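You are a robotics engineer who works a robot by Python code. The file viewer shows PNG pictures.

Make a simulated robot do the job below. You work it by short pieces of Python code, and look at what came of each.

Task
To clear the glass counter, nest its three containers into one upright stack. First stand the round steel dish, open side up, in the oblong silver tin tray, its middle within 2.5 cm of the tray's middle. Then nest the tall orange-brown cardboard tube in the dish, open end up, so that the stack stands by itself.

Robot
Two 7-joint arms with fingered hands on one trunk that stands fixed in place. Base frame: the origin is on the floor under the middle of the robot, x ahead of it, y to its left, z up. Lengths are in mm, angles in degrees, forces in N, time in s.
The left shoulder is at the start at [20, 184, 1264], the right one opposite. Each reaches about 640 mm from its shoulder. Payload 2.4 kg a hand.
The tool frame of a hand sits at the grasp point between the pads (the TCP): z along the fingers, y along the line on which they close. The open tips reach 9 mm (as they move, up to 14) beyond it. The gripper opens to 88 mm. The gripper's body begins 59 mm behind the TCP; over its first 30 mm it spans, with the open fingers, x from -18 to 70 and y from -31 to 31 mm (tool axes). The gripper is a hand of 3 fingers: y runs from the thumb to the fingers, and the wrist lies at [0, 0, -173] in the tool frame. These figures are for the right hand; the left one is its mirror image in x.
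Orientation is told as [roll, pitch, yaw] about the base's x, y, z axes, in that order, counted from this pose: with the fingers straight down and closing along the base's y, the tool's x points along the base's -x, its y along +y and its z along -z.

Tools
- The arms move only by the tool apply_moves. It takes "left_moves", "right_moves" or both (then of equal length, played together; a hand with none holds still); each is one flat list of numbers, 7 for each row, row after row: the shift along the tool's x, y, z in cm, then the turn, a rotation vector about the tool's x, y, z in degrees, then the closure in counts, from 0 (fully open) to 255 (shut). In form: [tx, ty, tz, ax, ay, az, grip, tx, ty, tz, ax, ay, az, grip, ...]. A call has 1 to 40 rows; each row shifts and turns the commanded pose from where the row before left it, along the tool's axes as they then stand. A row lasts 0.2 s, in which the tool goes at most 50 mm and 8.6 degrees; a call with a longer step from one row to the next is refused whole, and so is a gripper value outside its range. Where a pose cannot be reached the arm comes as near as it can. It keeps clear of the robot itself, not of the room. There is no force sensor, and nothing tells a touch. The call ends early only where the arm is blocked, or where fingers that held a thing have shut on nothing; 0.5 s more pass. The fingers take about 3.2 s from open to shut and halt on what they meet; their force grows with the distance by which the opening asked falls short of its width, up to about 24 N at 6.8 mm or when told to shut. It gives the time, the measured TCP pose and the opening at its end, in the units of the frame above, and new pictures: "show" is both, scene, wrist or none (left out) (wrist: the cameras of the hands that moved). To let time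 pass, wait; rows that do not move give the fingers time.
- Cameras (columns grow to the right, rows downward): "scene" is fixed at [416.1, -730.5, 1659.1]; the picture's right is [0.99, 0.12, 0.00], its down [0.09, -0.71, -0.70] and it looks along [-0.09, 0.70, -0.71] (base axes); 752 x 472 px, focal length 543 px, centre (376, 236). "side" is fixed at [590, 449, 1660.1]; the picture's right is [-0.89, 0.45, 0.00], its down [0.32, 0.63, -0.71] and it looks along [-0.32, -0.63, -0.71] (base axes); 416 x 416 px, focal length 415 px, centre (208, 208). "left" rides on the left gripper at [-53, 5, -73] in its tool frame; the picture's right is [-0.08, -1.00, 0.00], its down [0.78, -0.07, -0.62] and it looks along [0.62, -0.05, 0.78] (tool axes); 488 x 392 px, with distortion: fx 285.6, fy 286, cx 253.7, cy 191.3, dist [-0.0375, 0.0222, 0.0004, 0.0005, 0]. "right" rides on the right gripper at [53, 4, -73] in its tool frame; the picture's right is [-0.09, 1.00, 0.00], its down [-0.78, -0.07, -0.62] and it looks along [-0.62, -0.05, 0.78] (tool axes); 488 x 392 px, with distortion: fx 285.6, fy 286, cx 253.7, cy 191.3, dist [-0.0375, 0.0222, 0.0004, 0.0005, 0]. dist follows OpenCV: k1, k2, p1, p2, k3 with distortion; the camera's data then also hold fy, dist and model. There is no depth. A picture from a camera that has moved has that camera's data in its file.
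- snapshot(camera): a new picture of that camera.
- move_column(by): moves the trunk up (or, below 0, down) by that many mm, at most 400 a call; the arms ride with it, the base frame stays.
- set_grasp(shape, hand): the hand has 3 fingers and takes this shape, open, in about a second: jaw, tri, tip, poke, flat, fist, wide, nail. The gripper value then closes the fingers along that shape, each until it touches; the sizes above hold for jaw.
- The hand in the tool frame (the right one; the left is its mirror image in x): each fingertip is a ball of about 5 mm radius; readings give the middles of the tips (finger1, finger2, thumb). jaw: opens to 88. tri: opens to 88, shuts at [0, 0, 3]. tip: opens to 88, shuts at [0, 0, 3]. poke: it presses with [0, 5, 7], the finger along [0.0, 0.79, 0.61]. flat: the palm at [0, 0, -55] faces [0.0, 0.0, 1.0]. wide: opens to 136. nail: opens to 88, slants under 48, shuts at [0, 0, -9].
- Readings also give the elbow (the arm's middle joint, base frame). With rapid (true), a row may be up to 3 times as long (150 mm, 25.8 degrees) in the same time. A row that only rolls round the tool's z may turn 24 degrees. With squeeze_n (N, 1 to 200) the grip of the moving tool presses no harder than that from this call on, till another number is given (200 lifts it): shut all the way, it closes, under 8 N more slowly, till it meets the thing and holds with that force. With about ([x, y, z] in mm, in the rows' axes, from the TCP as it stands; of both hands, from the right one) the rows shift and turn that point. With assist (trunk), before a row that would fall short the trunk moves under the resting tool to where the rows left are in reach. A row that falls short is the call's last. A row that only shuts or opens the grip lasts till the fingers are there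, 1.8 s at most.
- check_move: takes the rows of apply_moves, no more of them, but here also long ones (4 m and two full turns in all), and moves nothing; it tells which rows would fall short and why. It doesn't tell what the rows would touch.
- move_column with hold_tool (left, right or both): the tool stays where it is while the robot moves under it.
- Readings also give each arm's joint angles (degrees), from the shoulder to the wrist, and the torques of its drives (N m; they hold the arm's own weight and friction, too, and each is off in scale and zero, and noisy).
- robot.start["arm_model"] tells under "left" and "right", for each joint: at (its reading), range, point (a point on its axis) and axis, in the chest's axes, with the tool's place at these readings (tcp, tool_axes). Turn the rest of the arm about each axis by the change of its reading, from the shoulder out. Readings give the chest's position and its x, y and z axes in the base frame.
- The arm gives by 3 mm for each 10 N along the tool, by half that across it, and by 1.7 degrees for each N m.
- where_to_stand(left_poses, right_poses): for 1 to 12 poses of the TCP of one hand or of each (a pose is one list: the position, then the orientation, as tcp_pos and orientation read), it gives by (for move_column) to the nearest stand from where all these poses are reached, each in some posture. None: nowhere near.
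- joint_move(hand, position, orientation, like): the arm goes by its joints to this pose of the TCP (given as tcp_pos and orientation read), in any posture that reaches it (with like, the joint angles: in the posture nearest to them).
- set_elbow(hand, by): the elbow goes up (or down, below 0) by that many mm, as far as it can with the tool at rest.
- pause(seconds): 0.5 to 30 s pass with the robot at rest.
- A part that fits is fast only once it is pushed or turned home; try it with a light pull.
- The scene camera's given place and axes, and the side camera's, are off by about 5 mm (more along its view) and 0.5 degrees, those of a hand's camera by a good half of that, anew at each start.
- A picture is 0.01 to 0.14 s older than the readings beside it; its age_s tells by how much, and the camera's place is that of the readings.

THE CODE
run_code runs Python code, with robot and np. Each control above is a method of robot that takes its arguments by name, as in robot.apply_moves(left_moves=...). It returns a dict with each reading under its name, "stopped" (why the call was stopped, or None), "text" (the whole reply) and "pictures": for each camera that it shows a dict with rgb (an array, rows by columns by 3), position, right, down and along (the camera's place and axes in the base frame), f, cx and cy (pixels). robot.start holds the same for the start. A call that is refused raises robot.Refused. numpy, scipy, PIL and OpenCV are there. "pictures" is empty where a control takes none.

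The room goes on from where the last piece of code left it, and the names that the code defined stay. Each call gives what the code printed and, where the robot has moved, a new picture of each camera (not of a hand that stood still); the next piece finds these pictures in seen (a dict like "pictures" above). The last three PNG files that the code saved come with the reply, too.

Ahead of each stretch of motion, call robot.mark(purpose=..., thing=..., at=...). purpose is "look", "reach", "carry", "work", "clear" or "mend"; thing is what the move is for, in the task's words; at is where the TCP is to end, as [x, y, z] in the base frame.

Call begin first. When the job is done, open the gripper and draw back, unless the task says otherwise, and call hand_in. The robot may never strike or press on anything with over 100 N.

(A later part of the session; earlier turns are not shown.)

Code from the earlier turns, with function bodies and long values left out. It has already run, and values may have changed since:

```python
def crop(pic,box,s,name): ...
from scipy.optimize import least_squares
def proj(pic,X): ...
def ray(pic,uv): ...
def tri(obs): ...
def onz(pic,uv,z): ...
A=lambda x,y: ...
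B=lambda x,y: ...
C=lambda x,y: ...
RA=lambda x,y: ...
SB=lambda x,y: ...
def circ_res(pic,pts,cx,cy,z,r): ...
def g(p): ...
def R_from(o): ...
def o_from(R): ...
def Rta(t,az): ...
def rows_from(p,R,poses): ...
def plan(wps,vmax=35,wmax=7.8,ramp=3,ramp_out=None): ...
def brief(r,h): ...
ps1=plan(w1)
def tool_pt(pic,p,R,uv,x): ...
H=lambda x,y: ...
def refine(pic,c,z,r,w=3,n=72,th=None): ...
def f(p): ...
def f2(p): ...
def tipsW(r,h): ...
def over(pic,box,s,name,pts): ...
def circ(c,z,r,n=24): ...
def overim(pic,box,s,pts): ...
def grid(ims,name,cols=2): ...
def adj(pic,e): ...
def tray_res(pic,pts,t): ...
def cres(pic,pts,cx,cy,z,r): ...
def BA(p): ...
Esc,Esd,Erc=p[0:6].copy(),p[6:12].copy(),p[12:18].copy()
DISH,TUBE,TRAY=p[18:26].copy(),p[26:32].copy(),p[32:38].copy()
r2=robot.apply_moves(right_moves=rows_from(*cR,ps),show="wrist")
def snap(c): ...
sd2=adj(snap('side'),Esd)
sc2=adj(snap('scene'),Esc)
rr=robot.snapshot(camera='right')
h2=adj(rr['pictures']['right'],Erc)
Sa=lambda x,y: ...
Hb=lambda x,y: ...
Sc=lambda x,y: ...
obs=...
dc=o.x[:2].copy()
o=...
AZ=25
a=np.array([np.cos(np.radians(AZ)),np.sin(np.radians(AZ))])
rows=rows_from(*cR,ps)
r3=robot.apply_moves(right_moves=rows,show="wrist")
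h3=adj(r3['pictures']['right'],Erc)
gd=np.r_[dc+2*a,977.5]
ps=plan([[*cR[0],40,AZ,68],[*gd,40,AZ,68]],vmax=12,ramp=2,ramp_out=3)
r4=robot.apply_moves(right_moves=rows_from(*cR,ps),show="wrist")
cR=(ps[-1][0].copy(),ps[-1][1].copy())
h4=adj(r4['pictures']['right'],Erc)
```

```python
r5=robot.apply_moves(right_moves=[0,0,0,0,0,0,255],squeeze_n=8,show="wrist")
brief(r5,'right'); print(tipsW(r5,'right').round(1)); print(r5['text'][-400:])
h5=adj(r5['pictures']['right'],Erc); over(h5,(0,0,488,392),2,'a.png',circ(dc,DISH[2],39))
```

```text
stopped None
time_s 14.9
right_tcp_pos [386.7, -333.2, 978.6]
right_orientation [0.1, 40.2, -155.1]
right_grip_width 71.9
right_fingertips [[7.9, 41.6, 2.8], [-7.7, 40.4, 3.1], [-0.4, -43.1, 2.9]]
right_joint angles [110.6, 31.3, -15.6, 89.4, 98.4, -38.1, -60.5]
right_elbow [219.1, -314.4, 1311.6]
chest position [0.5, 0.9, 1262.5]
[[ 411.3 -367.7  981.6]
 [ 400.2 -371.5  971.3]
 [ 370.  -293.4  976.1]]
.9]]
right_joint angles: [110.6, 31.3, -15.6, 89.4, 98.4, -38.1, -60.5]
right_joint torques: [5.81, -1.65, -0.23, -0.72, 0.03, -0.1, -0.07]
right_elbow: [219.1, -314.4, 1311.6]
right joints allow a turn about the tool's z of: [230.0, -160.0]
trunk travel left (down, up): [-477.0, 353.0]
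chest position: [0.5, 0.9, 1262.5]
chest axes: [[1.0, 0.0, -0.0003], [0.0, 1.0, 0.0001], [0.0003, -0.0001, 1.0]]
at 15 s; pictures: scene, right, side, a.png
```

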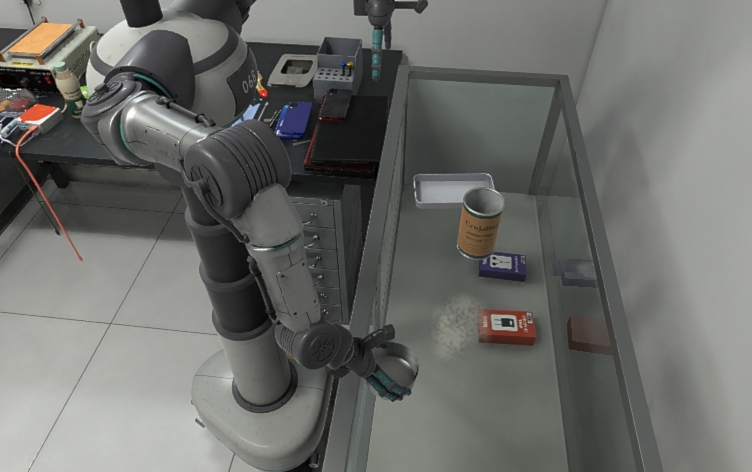

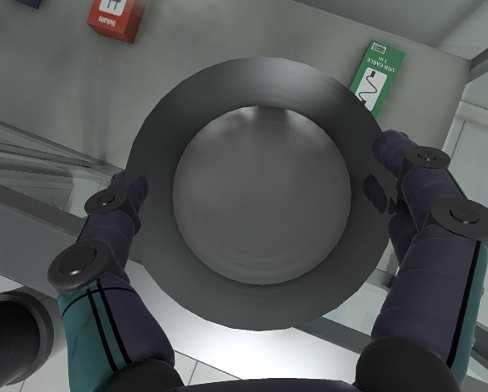

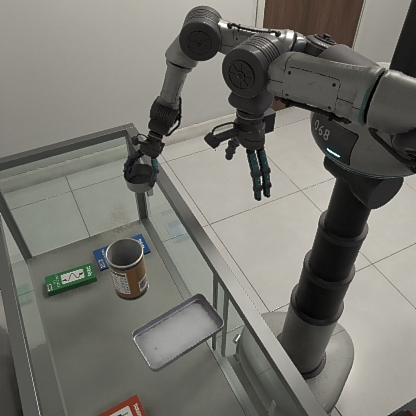

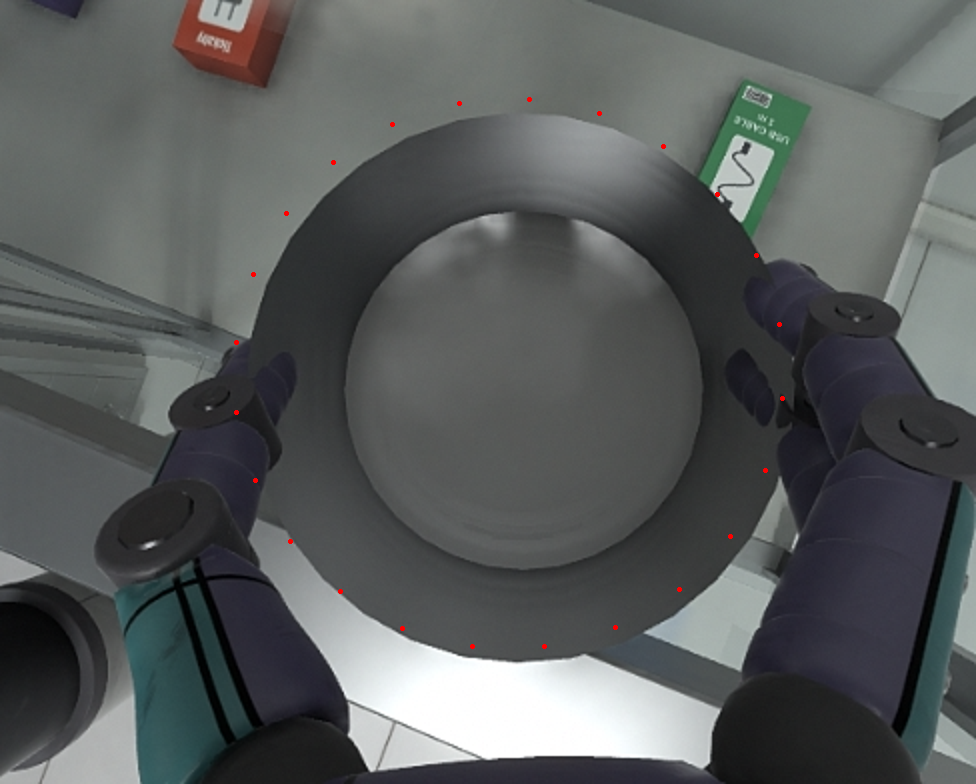

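```python
def fit_circle(pic,c,z,r,w=8,fixr=True,it=3,n=90,th=None):
    c=np.array(c,float)
    for k in range(it):
        pts,st=refine(pic,c,z,r,w=w if k==0 else 3,n=n,th=th)
        o=least_squares(lambda p:cres(pic,pts,p[0],p[1],p[2] if fixr else z,r if fixr else p[2]),[*c,z if fixr else r],loss='cauchy',f_scale=.5)
        c=o.x[:2]
        if fixr: z=o.x[2]
        else: r=o.x[2]
    return np.r_[c,z,r],float(np.mean(np.abs(o.fun)<.7))
rimH,q=fit_circle(h5,dc-2*a,987.5,39); botH,q2=fit_circle(h5,rimH[:2],956.7,35,fixr=False); print(rimH,q,botH,q2)
pm=np.array(r5['right_tcp_pos']);Rm=R_from(r5['right_orientation'])
offD=Rm.T@(rimH[:3]-pm); print(offD)
AZP=58
Rp=Rta(40,AZP); tp=np.r_[TRAY[:2],0]-Rp@offD; tp[2]=1004
ps=plan([[*cR[0],40,AZ,255],[387.5,-328,1003,40,AZ,255],[390,-270,1020,40,30,255],[398,-50,1020,40,48,255],[422,42,1018,40,55,255],[*tp,40,AZP,255]],vmax=32,ramp=4,ramp_out=5)
rows=rows_from(*cR,ps); print(len(ps),tp,robot.check_move(right_moves=rows)['text'])
for p_,R_,g in ps:
    d1=np.linalg.norm((p_+R_@offD)[:2]-TUBE[:2])-39-35
    d2=min(np.linalg.norm((p_+R_@np.array(v))[:2]-TUBE[:2])-35 for v in [(18,55,5),(18,55,-35),(-18,55,-35),(70,20,-73),(18,35,-90)])
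    print(p_.round(0),round(d1),round(d2))
```

```text
[ 383.92325608 -335.82407495  986.73702849   39.        ] 0.8222222222222222 [ 383.89754922 -335.92528622  956.7          34.71861913] 0.9888888888888889
[ 2.48452439  1.22597022 -8.55169249]
20 [ 467.56759826   91.02905816 1004.        ] every row is in reach
right fingertips at the last pose, as now bent (base frame): [[507.0, 76.0, 1006.0], [500.0, 66.0, 996.0], [433.0, 115.0, 1001.0]]
[ 387. -333.  982.] 237 281
[ 387. -331.  994.] 235 280
[ 388. -320. 1009.] 225 269
[ 389. -295. 1017.] 202 244
[ 390. -265. 1020.] 175 215
[ 391. -235. 1020.] 148 187
[ 392. -204. 1020.] 123 159
[ 393. -174. 1020.] 100 133
[ 394. -144. 1020.] 78 106
[ 395. -114. 1020.] 60 78
[ 396.  -84. 1020.] 46 51
[ 398.  -54. 1020.] 39 30
[ 401.  -24. 1020.] 37 19
[ 408.    5. 1019.] 40 23
[ 418.   34. 1018.] 48 33
[ 432.   58. 1016.] 56 35
[ 446.   73. 1011.] 62 38
[ 457.   83. 1007.] 66 42
[ 465.   89. 1005.] 69 46
[ 468.   91. 1004.] 70 48
at 15 s; pictures: scene, side
```

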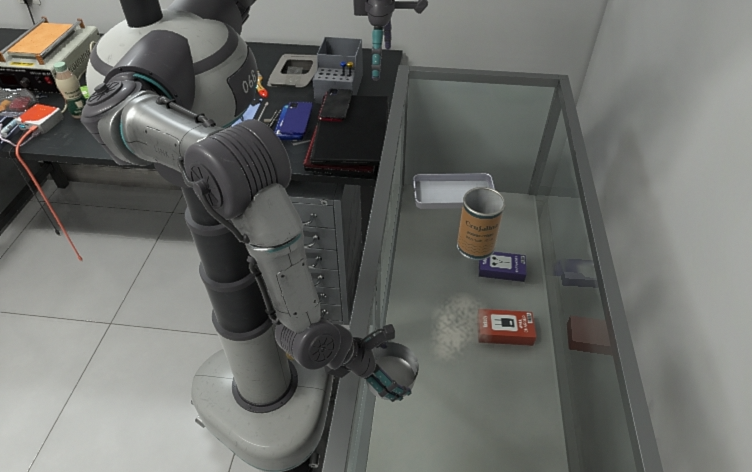

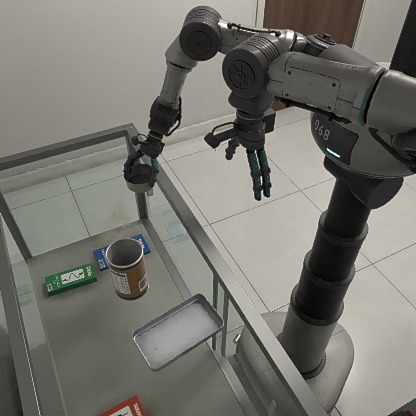

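```python
ps=plan([[*cR[0],40,AZ,255],[387.2,-328,1003,40,AZ,255],[388,-270,1020,40,30,255],[391,-50,1020,40,47,255],[416,45,1018,40,55,255],[*tp,40,AZP,255]],vmax=32,ramp=4,ramp_out=5)
rows=rows_from(*cR,ps); t=robot.check_move(right_moves=rows)['text']; print(t)
assert 'every row' in t
robot.mark(purpose="carry",thing="round steel dish",at=[float(tp[0]),float(tp[1]),979.])
r6=robot.apply_moves(right_moves=rows,show="wrist"); cR=(ps[-1][0].copy(),ps[-1][1].copy())
brief(r6,'right'); print(cR[0]); print(tipsW(r6,'right').round(1))
h6=adj(snap('right'),Erc)
def tray_pts(t,n=9):
    a=np.radians(t[3]);u=np.array([np.cos(a),np.sin(a)]);v=np.array([-u[1],u[0]]);o=[]
    for s in np.linspace(-1,1,n):
        for e in (-1,1):
            o.append([*(t[:2]+u*s*(t[4]/2-12)+e*v*t[5]/2),t[2]]);o.append([*(t[:2]+v*s*(t[5]/2-12)+e*u*t[4]/2),t[2]])
    return np.array(o)
pm=np.array(r6['right_tcp_pos']);Rm=R_from(r6['right_orientation']); dcen=pm+Rm@offD; print(dcen)
pts=np.r_[tray_pts(TRAY),circ(dcen,dcen[2],39)]
over(h6,(0,0,488,392),2,'a.png',pts)
sd6=adj(snap('side'),Esd); sc6=adj(snap('scene'),Esc)
over(sd6,(120,265,240,385),8,'b.png',pts); over(sc6,(395,120,515,240),8,'c.png',pts)
```

```text
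every row is in reach
right fingertips at the last pose, as now bent (base frame): [[507.0, 76.0, 1007.0], [500.0, 66.0, 996.0], [432.0, 115.0, 1001.0]]
stopped None
time_s 19.2
right_tcp_pos [467.4, 89.5, 1003.8]
right_orientation [0.2, 39.9, -122.2]
right_grip_width 71.8
right_fingertips [[8.0, 39.3, 1.9], [-7.7, 40.4, 3.1], [-0.4, -43.1, 2.9]]
right_joint angles [81.1, -5.0, 65.6, 43.4, 114.0, 28.5, -108.7]
right_elbow [252.2, -139.1, 1215.5]
chest position [0.5, 1.2, 1262.2]
[ 467.56759826   91.02905816 1004.        ]
[[ 504.5   74.7 1007.6]
 [ 499.5   64.6  996.6]
 [ 431.8  113.9 1001.2]]
[ 466.50329828   85.83142864 1011.95750078]
at 19 s; pictures: scene, right, side, a.png, b.png, c.png
```

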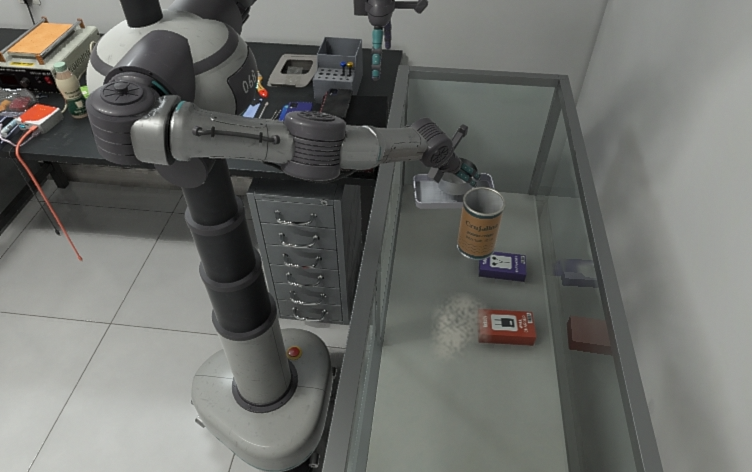

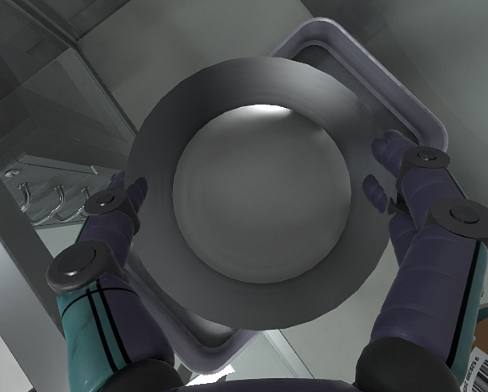

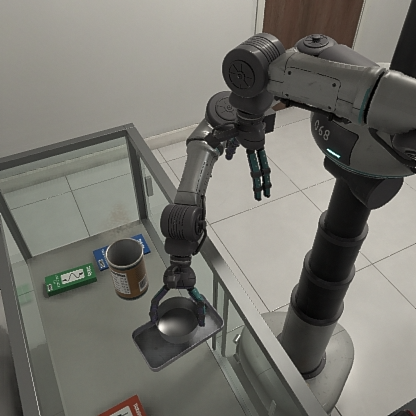

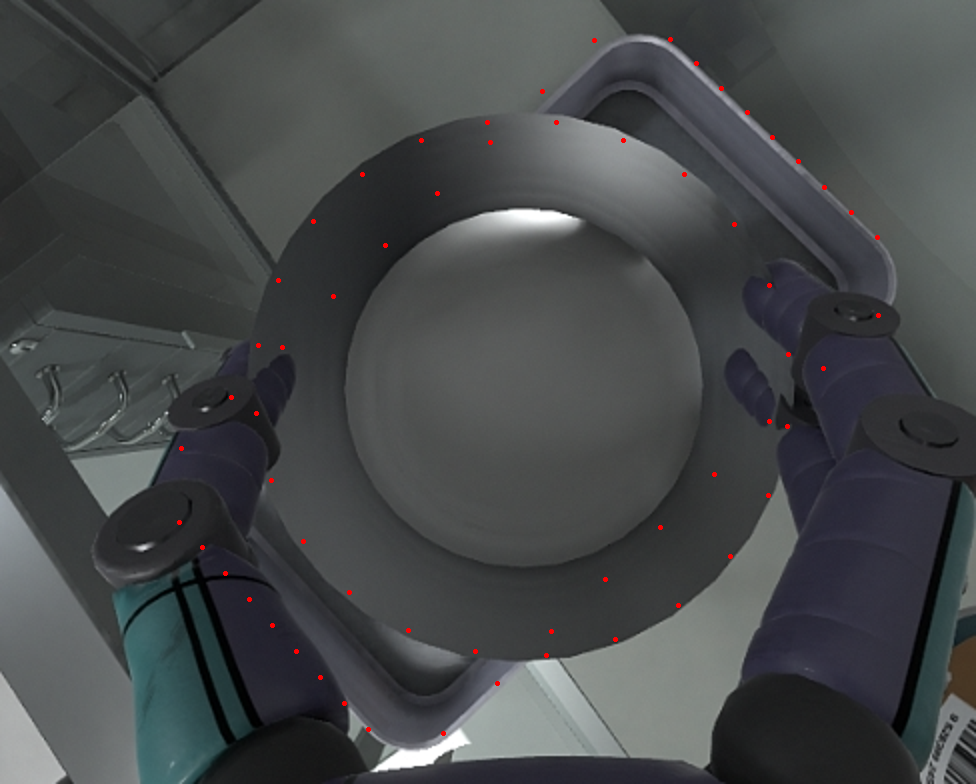

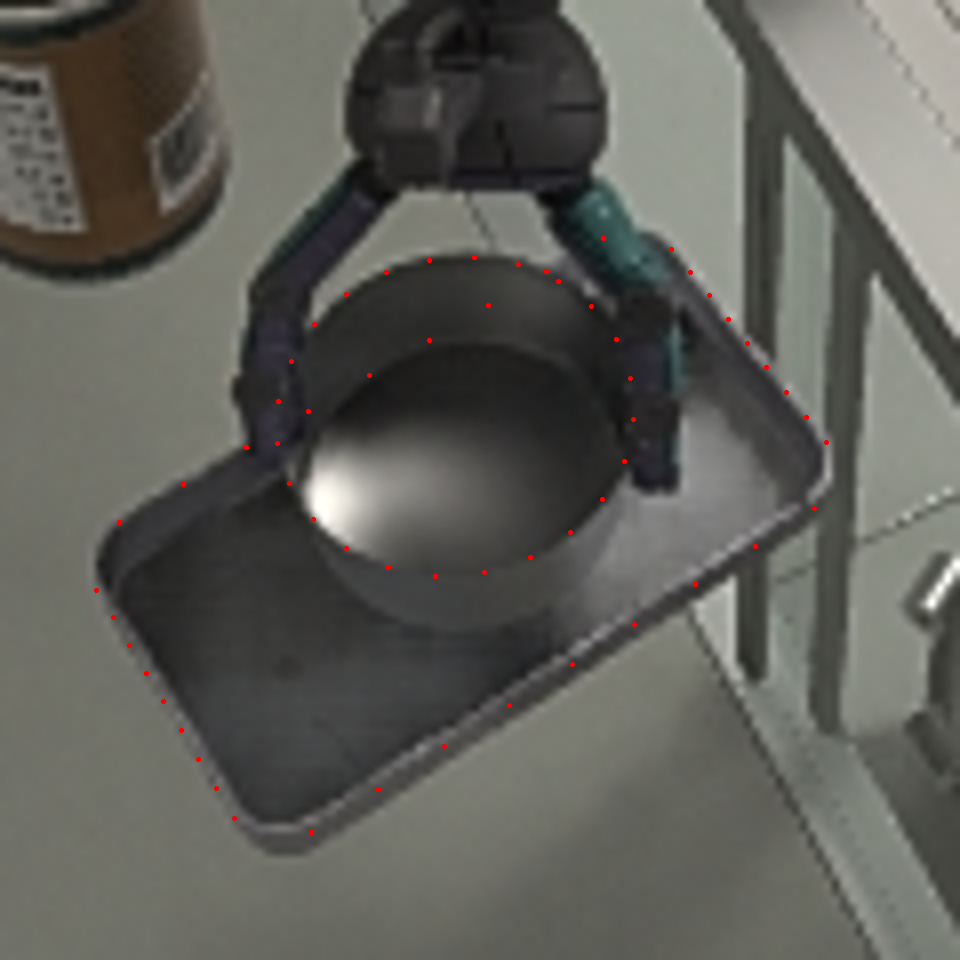

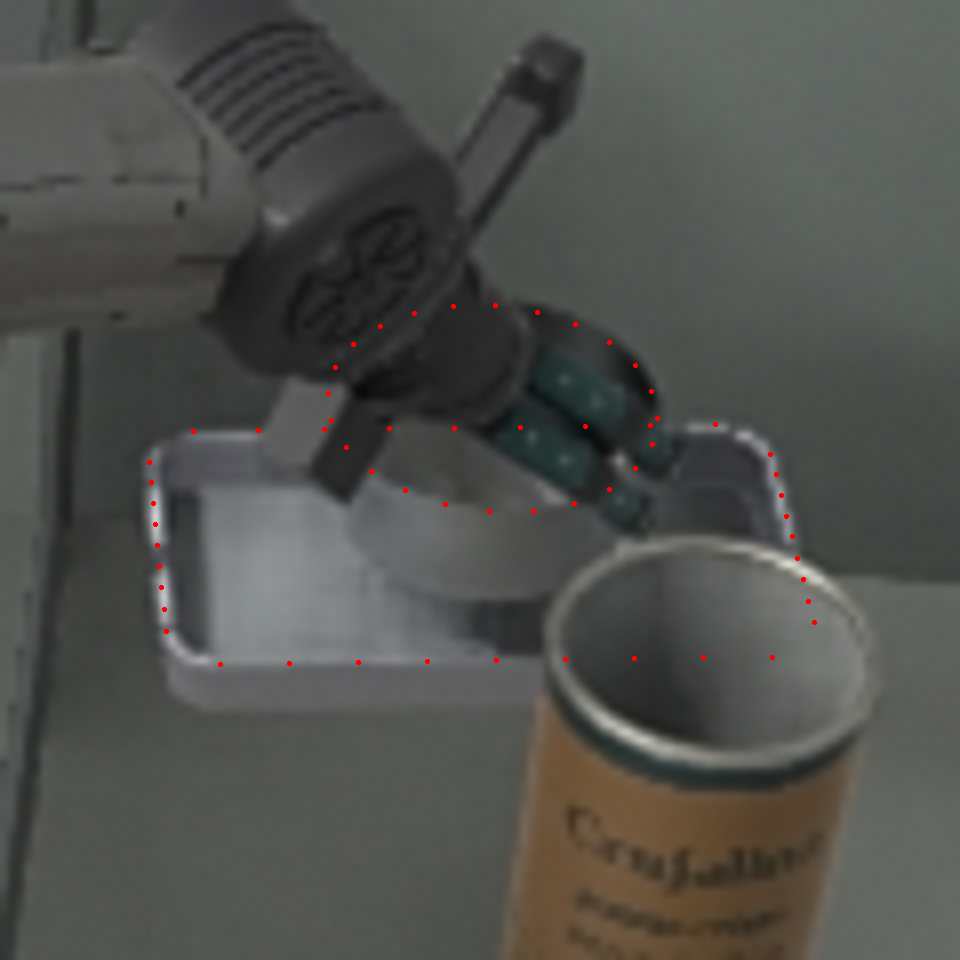

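```python
rim6,q=fit_circle(h6,dcen[:2],dcen[2],39); bot6,q2=fit_circle(h6,rim6[:2],rim6[2]-30,34.7); print(rim6,q,bot6,q2)
ang=np.radians(TRAY[3]);u=np.array([np.cos(ang),np.sin(ang)]);v=np.array([-u[1],u[0]])
E=onz(h6,[H(*p) for p in [(548,104),(595,58),(470,712),(515,668),(700,61),(860,218),(365,724)]],969)[:,:2]
print(((E-bot6[:2])@v).round(1),((E-bot6[:2])@u).round(1))
crop(h6,(250,0,400,110),6,'a.png'); crop(h6,(130,290,290,392),6,'b.png')
```

```text
[ 466.35687375   86.12903834 1013.85033304   39.        ] 0.8555555555555555 [466.61055688  86.20075927 983.8974771   34.7       ] 0.9777777777777777
[ 41.6  41.7 -42.8 -42.7  24.6 -24.7 -29. ] [ 48.4  63.2 -57.9 -43.9  79.   78.4 -77.1]
at 19 s; pictures: a.png, b.png
```

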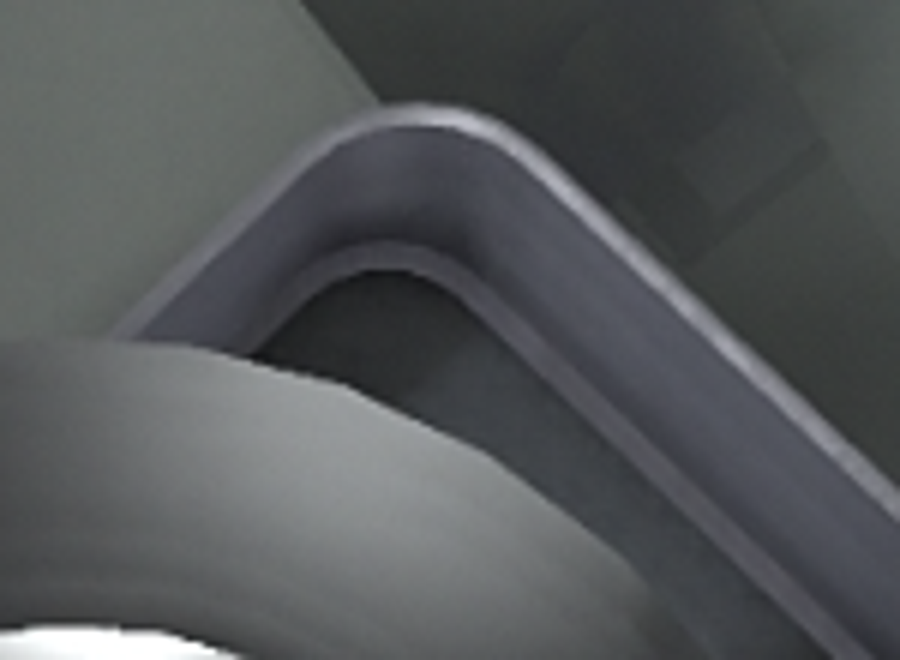

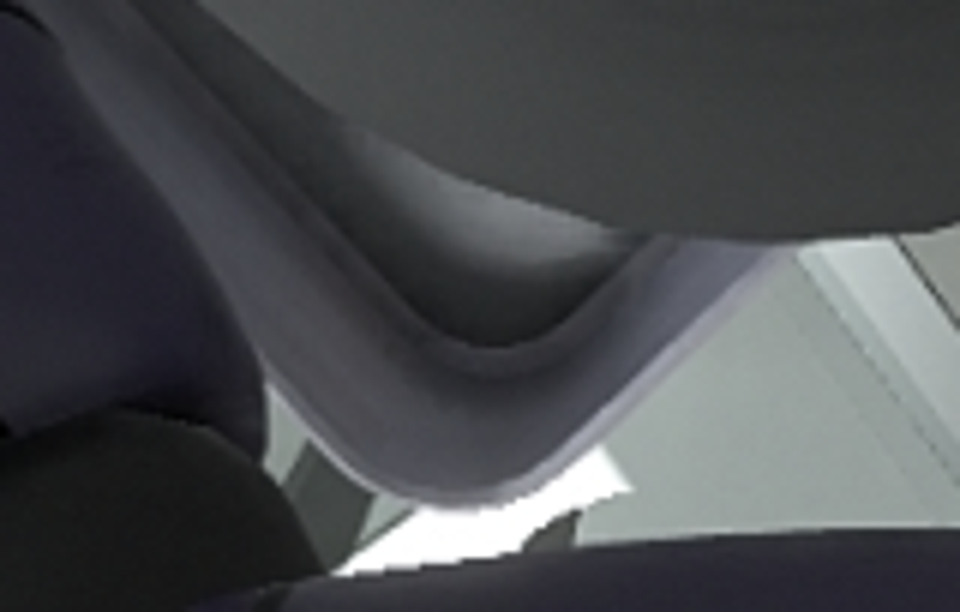

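```python
pl=np.r_[cR[0][:2]-0.5*v+0.5*u,978.3]
ps=plan([[*cR[0],40,AZP,255],[*pl,40,AZP,255]],vmax=7,ramp=2,ramp_out=3)
rows=rows_from(*cR,ps); t=robot.check_move(right_moves=rows)['text']; print(len(ps),t); assert 'every row' in t
r7=robot.apply_moves(right_moves=rows,show="wrist"); cR=(ps[-1][0].copy(),ps[-1][1].copy())
brief(r7,'right'); print(cR[0]); print(r6['right_joint torques'],r7['right_joint torques'])
h7=adj(snap('right'),Erc)
rim7,q=fit_circle(h7,rim6[:2],988,39); bot7,q2=fit_circle(h7,rim7[:2],rim7[2]-30,34.7); print(rim7,q,bot7,q2)
pts=np.r_[tray_pts(TRAY),circ(rim7,rim7[2],39)]
sd7=adj(snap('side'),Esd); sc7=adj(snap('scene'),Esc)
over(h7,(0,0,488,392),2,'a.png',pts);crop(sd7,(120,265,240,385),8,'b.png'); crop(sc7,(395,120,515,240),8,'c.png')
```

```text
6 every row is in reach
right fingertips at the last pose, as now bent (base frame): [[507.0, 76.0, 981.0], [500.0, 65.0, 971.0], [433.0, 114.0, 976.0]]
stopped None
time_s 20.9
right_tcp_pos [467.9, 89.9, 978.3]
right_orientation [0.1, 39.9, -121.7]
right_grip_width 71.9
right_fingertips [[8.0, 39.3, 1.9], [-7.7, 40.4, 3.1], [-0.4, -43.1, 2.9]]
right_joint angles [74.7, -8.2, 69.6, 33.8, 115.6, 29.7, -118.1]
right_elbow [243.6, -126.1, 1191.7]
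chest position [0.4, 1.0, 1262.2]
[468.1318406   90.60287676 978.3       ]
[8.16, -0.93, 2.25, -0.22, -0.02, -0.29, 0.01] [7.09, -1.33, 2.03, -0.19, 0.11, -0.02, -0.1]
[467.81446546  87.7280561  988.56672267  39.        ] 0.8666666666666667 [467.86636932  87.67025624 958.55558209  34.7       ] 0.9444444444444444
at 21 s; pictures: scene, right, side, a.png, b.png, c.png
```

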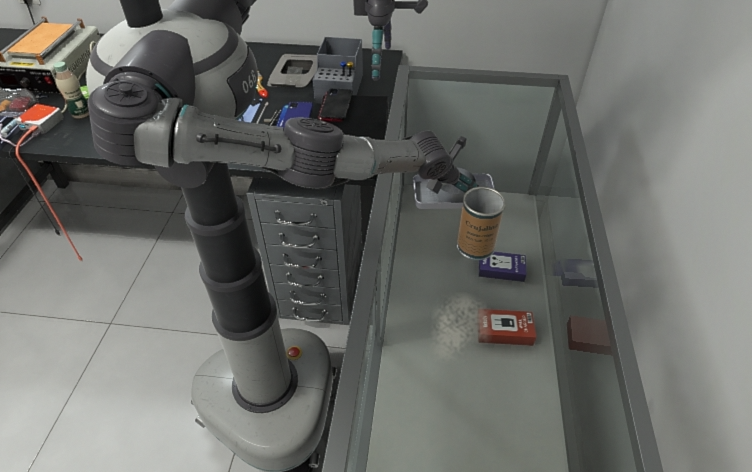

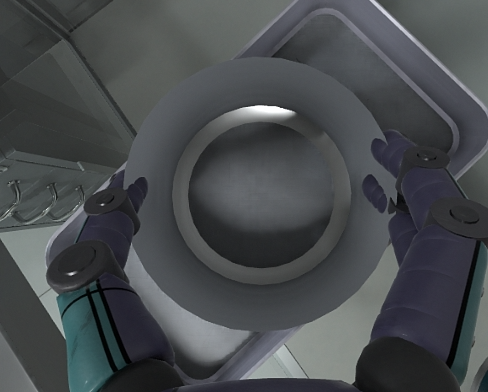

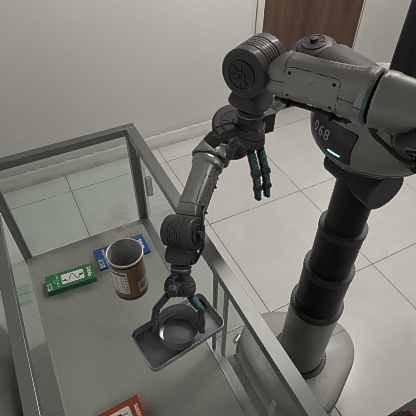

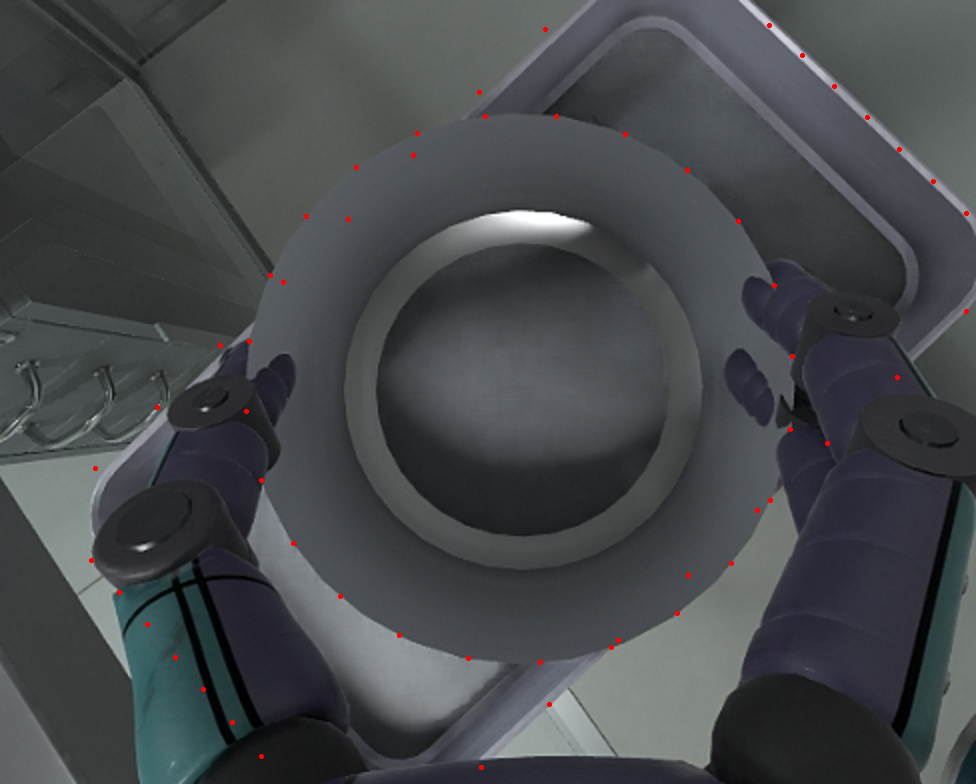

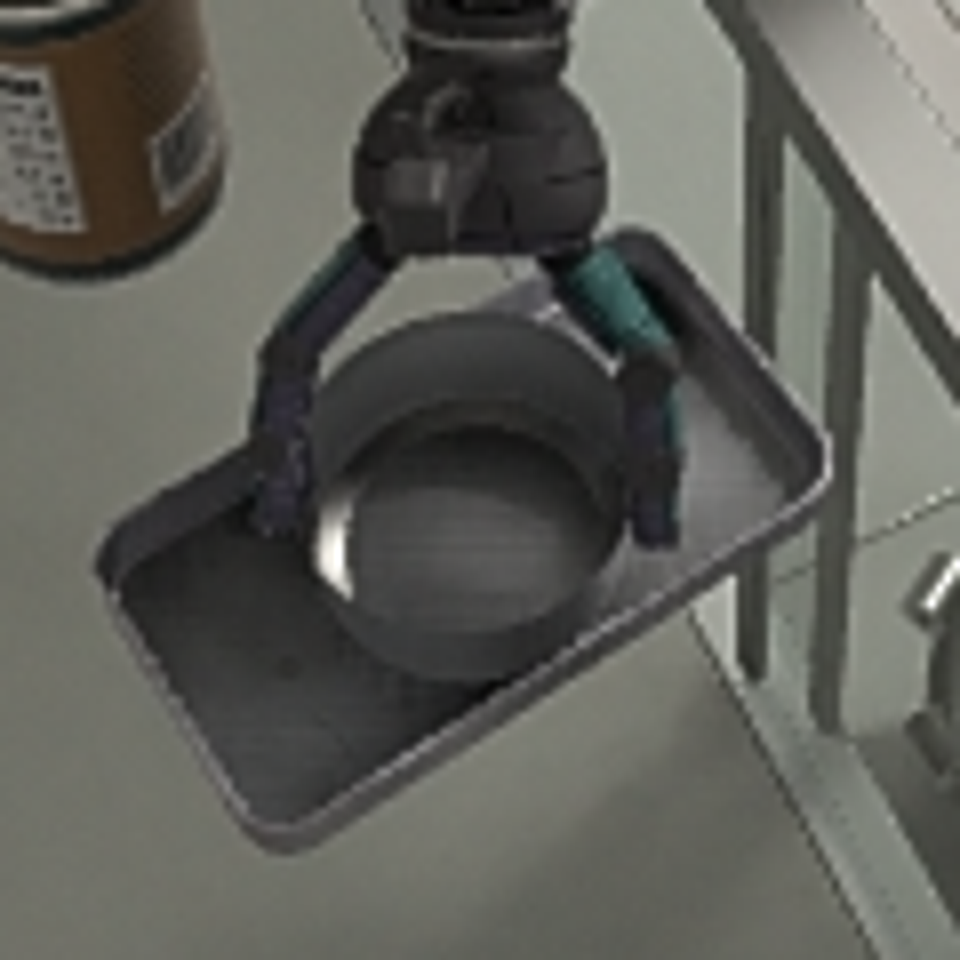

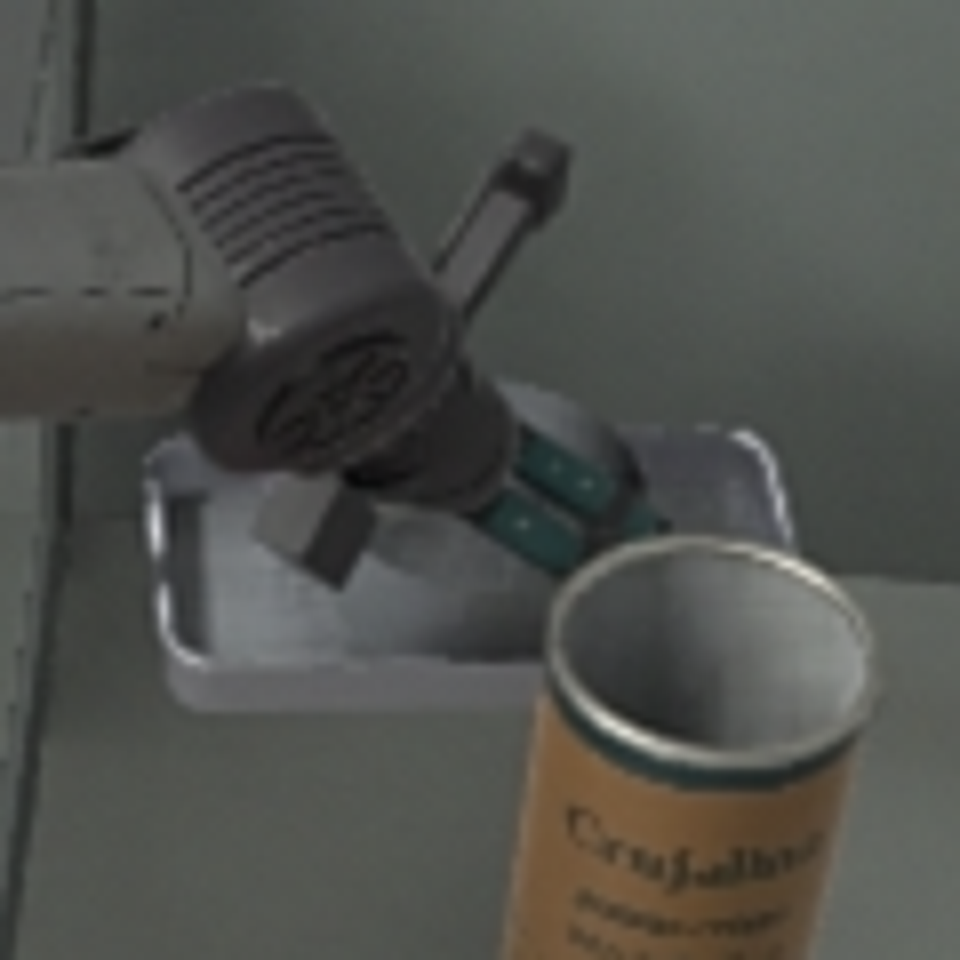

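```python
G=80
ps=[(cR[0],cR[1],G)]+plan([[*cR[0],40,AZP,G],[cR[0][0]-6,cR[0][1]-10,1015,40,AZP,G],[415,35,1045,40,55,G],[380,-55,1065,40,47,G],[370,-180,1085,40,35,G]],vmax=38,ramp=4,ramp_out=3)
rows=rows_from(*cR,ps); t=robot.check_move(right_moves=rows)['text']; print(len(ps),t); assert 'every row' in t
dmin=min(np.linalg.norm((p_+R_@np.array(w))[:2]-TUBE[:2])-35 for p_,R_,g in ps for w in [(18,60,5),(18,55,-35),(-18,55,-35),(70,20,-73),(18,35,-90)]); print(dmin); assert dmin>20
robot.mark(purpose="clear",thing="round steel dish",at=[370,-180,1085])
r8=robot.apply_moves(right_moves=rows); cR=(ps[-1][0].copy(),ps[-1][1].copy())
brief(r8,'right'); brief(r8,'left')
sd8=adj(snap('side'),Esd); sc8=adj(snap('scene'),Esc)
pts=np.r_[circ(rim7,rim7[2],39),circ(TUBE,TUBE[2],TUBE[3]),circ(TUBE,TUBE[4],TUBE[5])]
over(sd8,(90,230,240,380),6,'b.png',pts); over(sc8,(400,150,520,270),8,'c.png',pts)
```

```text
14 every row is in reach
right fingertips at the last pose, as now bent (base frame): [[400.0, -209.0, 1088.0], [390.0, -216.0, 1078.0], [347.0, -144.0, 1083.0]]
26.949438037399467
stopped None
time_s 25.4
right_tcp_pos [369.9, -179.2, 1084.0]
right_orientation [0.1, 39.9, -144.9]
right_grip_width 90.9
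right_fingertips [[7.9, 52.1, 2.1], [-7.7, 51.8, 2.5], [0.6, -52.3, 1.2]]
right_joint angles [138.5, 9.4, -9.1, 121.8, 113.4, -30.5, -67.7]
right_elbow [194.2, -227.3, 1422.2]
chest position [0.5, 1.1, 1262.6]
stopped None
time_s 25.4
left_tcp_pos [322.6, 45.7, 1253.1]
left_orientation [0.1, -0.2, 0.2]
left_grip_width 87.9
left_fingertips [[-8.5, 49.1, 3.1], [7.7, 48.7, 3.5], [0.8, -50.0, 3.0]]
left_joint angles [132.4, 17.3, 69.8, 87.1, 130.3, 88.0, -28.3]
left_elbow [200.2, 233.7, 1418.9]
chest position [0.5, 1.1, 1262.6]
at 25 s; pictures: scene, right, side, b.png, c.png
```

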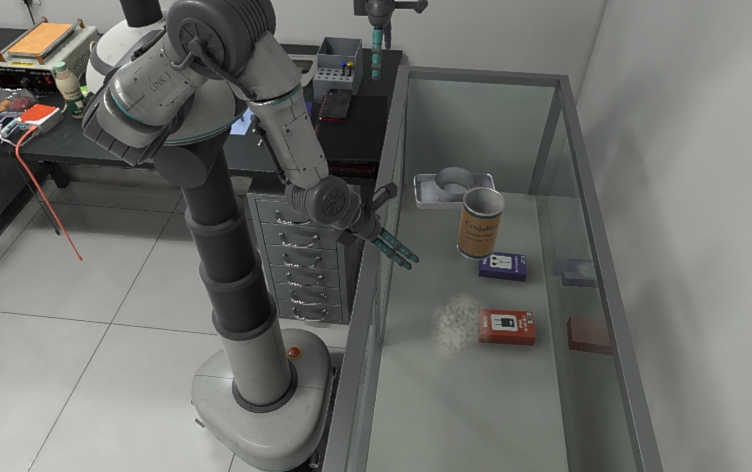

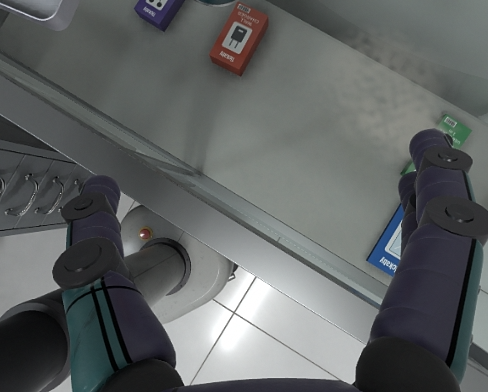

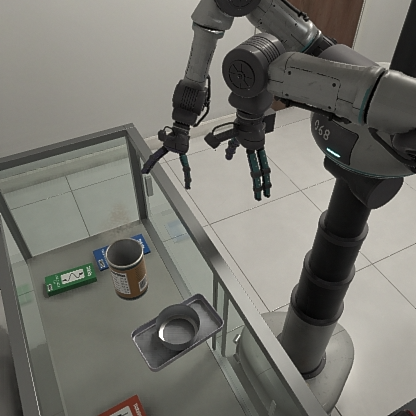

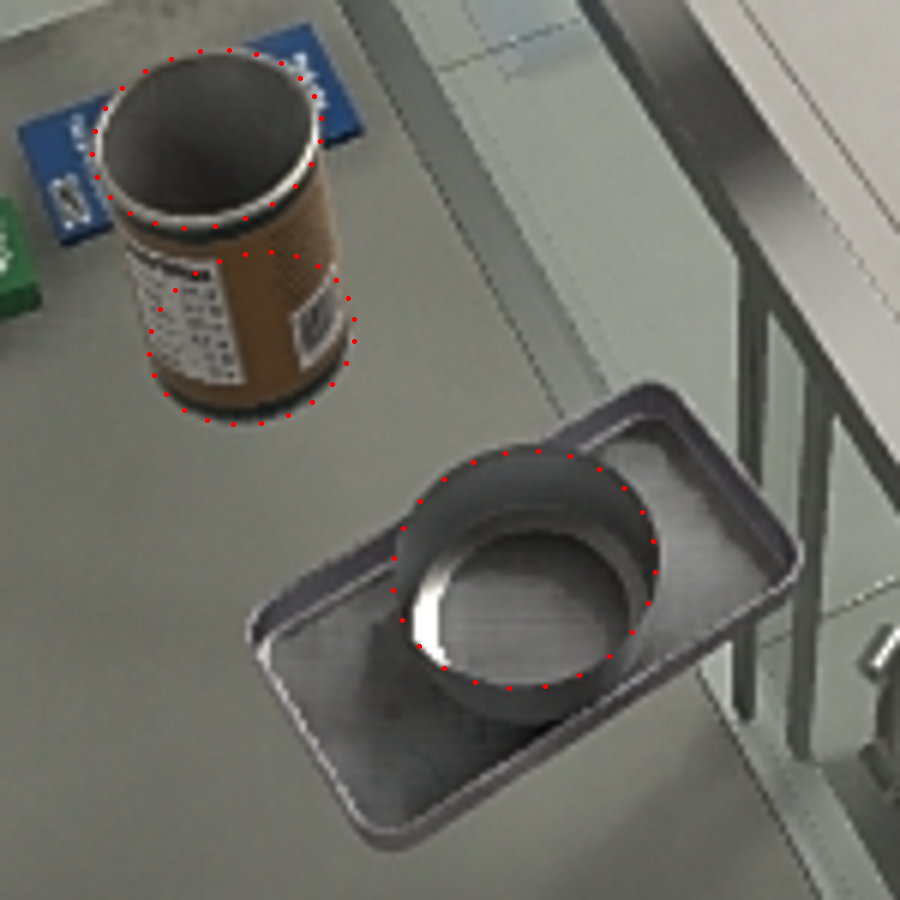

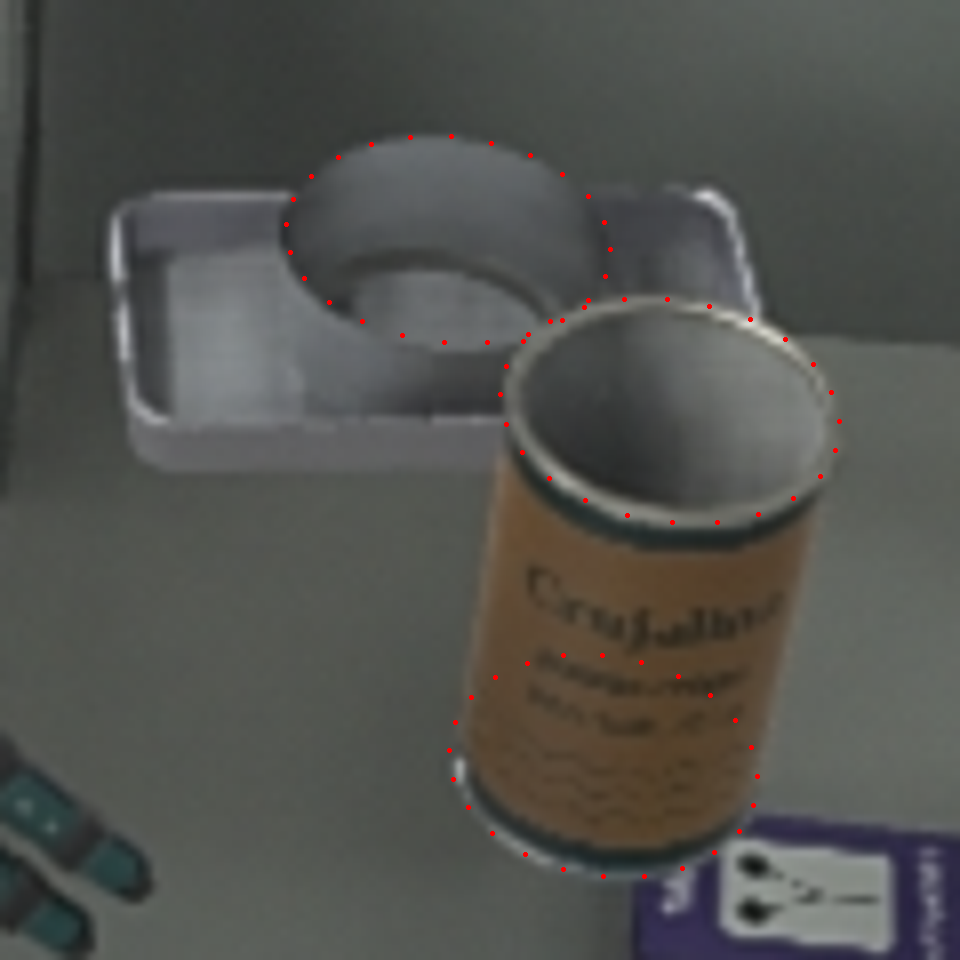

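```python
FL=np.diag([-1.,-1,1])
def planL(*a,**k): return [(p,R@FL,g) for p,R,g in plan(*a,**k)]
pL=np.array([322.5,45.8,1253.2]); RL=R_from([0.05,-0.15,0.1]); AL=-25
ps=planL([[*pL,0,0,0],[405,16,1200,22,-14,0],[468,-14,1126,40,AL,0]],vmax=36,ramp=3)
rows=rows_from(pL,RL,ps); t=robot.check_move(left_moves=rows)['text']; print(len(ps),t); assert 'every row' in t
Q=Rta(40,AL)@FL
t=robot.check_move(left_moves=rows_from(pL,RL,ps+[(q,Q,0) for q in ([505,-48,1085],[509,-50,1047],[509,-50,1100],[467,87,1095],[467,87,1049],[430,104,1130])]))['text']; print(t); assert 'every row' in t
robot.mark(purpose="reach",thing="tall orange-brown cardboard tube",at=[509,-50,1047])
r9=robot.apply_moves(left_moves=rows); cL=(ps[-1][0].copy(),ps[-1][1].copy())
brief(r9,'left'); print(cL[0],o_from(cL[1]))
l9=snap('left'); over(l9,(0,0,488,392),2,'a.png',pts)
```

```text
10 every row is in reach
left fingertips at the last pose, as now bent (base frame): [[496.0, 28.0, 1128.0], [485.0, 33.0, 1118.0], [448.0, -60.0, 1123.0]]
every row is in reach
left fingertips at the last pose, as now bent (base frame): [[458.0, 146.0, 1132.0], [447.0, 151.0, 1122.0], [410.0, 59.0, 1127.0]]
stopped None
time_s 27.9
left_tcp_pos [469.3, -12.6, 1125.0]
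left_orientation [-0.2, -40.2, -24.6]
left_grip_width 87.9
left_fingertips [[-8.5, 49.1, 3.1], [7.7, 48.7, 3.5], [0.8, -50.0, 3.0]]
left_joint angles [111.5, 9.7, 56.5, 83.2, 78.7, 37.6, -28.5]
left_elbow [249.0, 204.4, 1338.1]
chest position [0.5, 0.9, 1262.6]
[ 468.  -14. 1126.] [-3.18055468e-15 -4.00000000e+01 -2.50000000e+01]
at 28 s; pictures: scene, left, side, a.png
```

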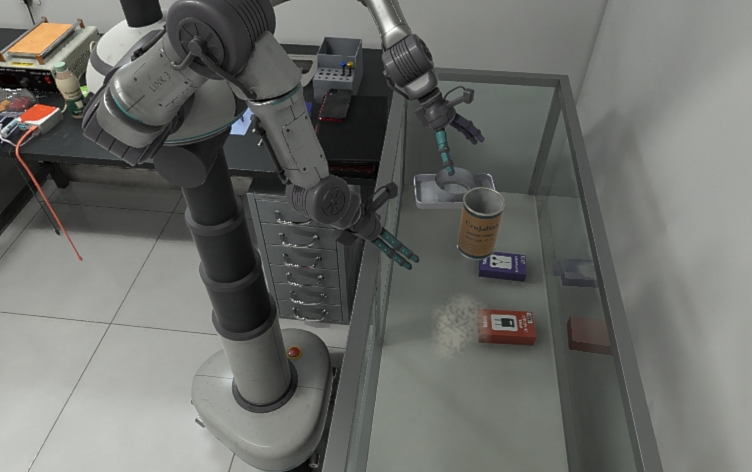

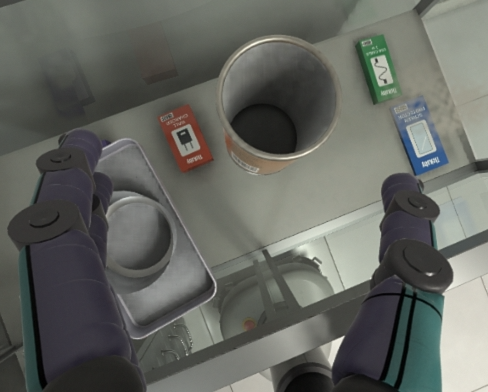

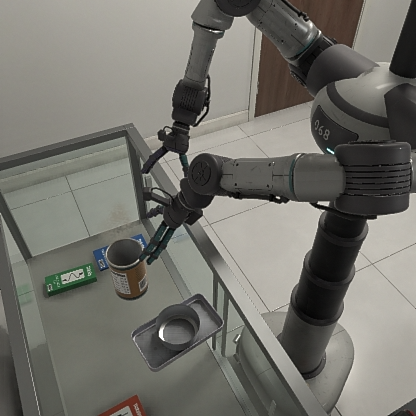

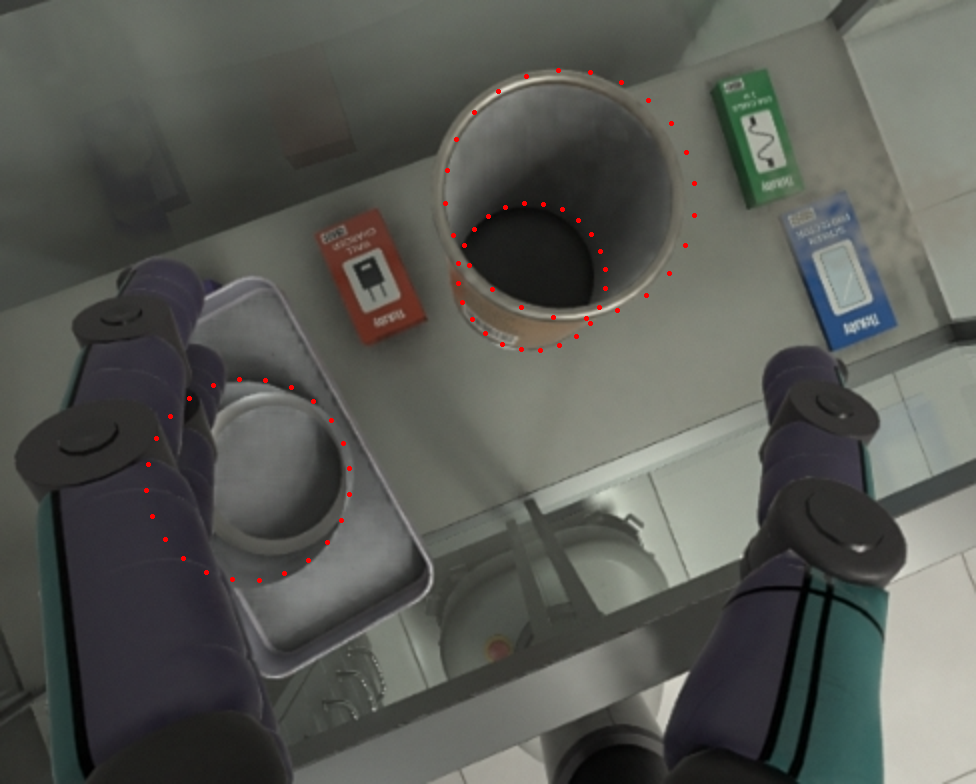

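```python
T9=tipsW(r9,'left')
grid([overim(l9,(40,110,140,210),6,T9),overim(l9,(360,150,460,250),6,T9)],'a.png')
crop(l9,(205,25,355,185),6,'b.png'); crop(l9,(85,170,205,310),7,'c.png')
tt=[H(*p) for p in [(435,195),(472,107),(558,69),(645,107),(682,195),(645,284),(558,321),(472,284)]]
o=least_squares(lambda p:cres(l9,tt,p[0],p[1],TUBE[2],p[2]),[509,-50,34]); print(o.x,o.fun.round(1))
print(fit_circle(l9,bot7[:2],958.5,34.7,w=3,fixr=False,th=np.radians(np.linspace(-200,-10,50))))
print(proj(l9,T9))
```

```text
[509.73728634 -47.00858691  34.61362222] [-0.6 -1.   1.2  0.5 -0.5 -1.   0.9  0.6]
(array([467.05655524,  89.81452014, 958.5       ,  35.67414751]), 0.74)
[[ 94.77499399 139.70443404]
 [108.92328097 182.35802756]
 [403.36065645 186.60563161]]
at 28 s; pictures: a.png, b.png, c.png
```

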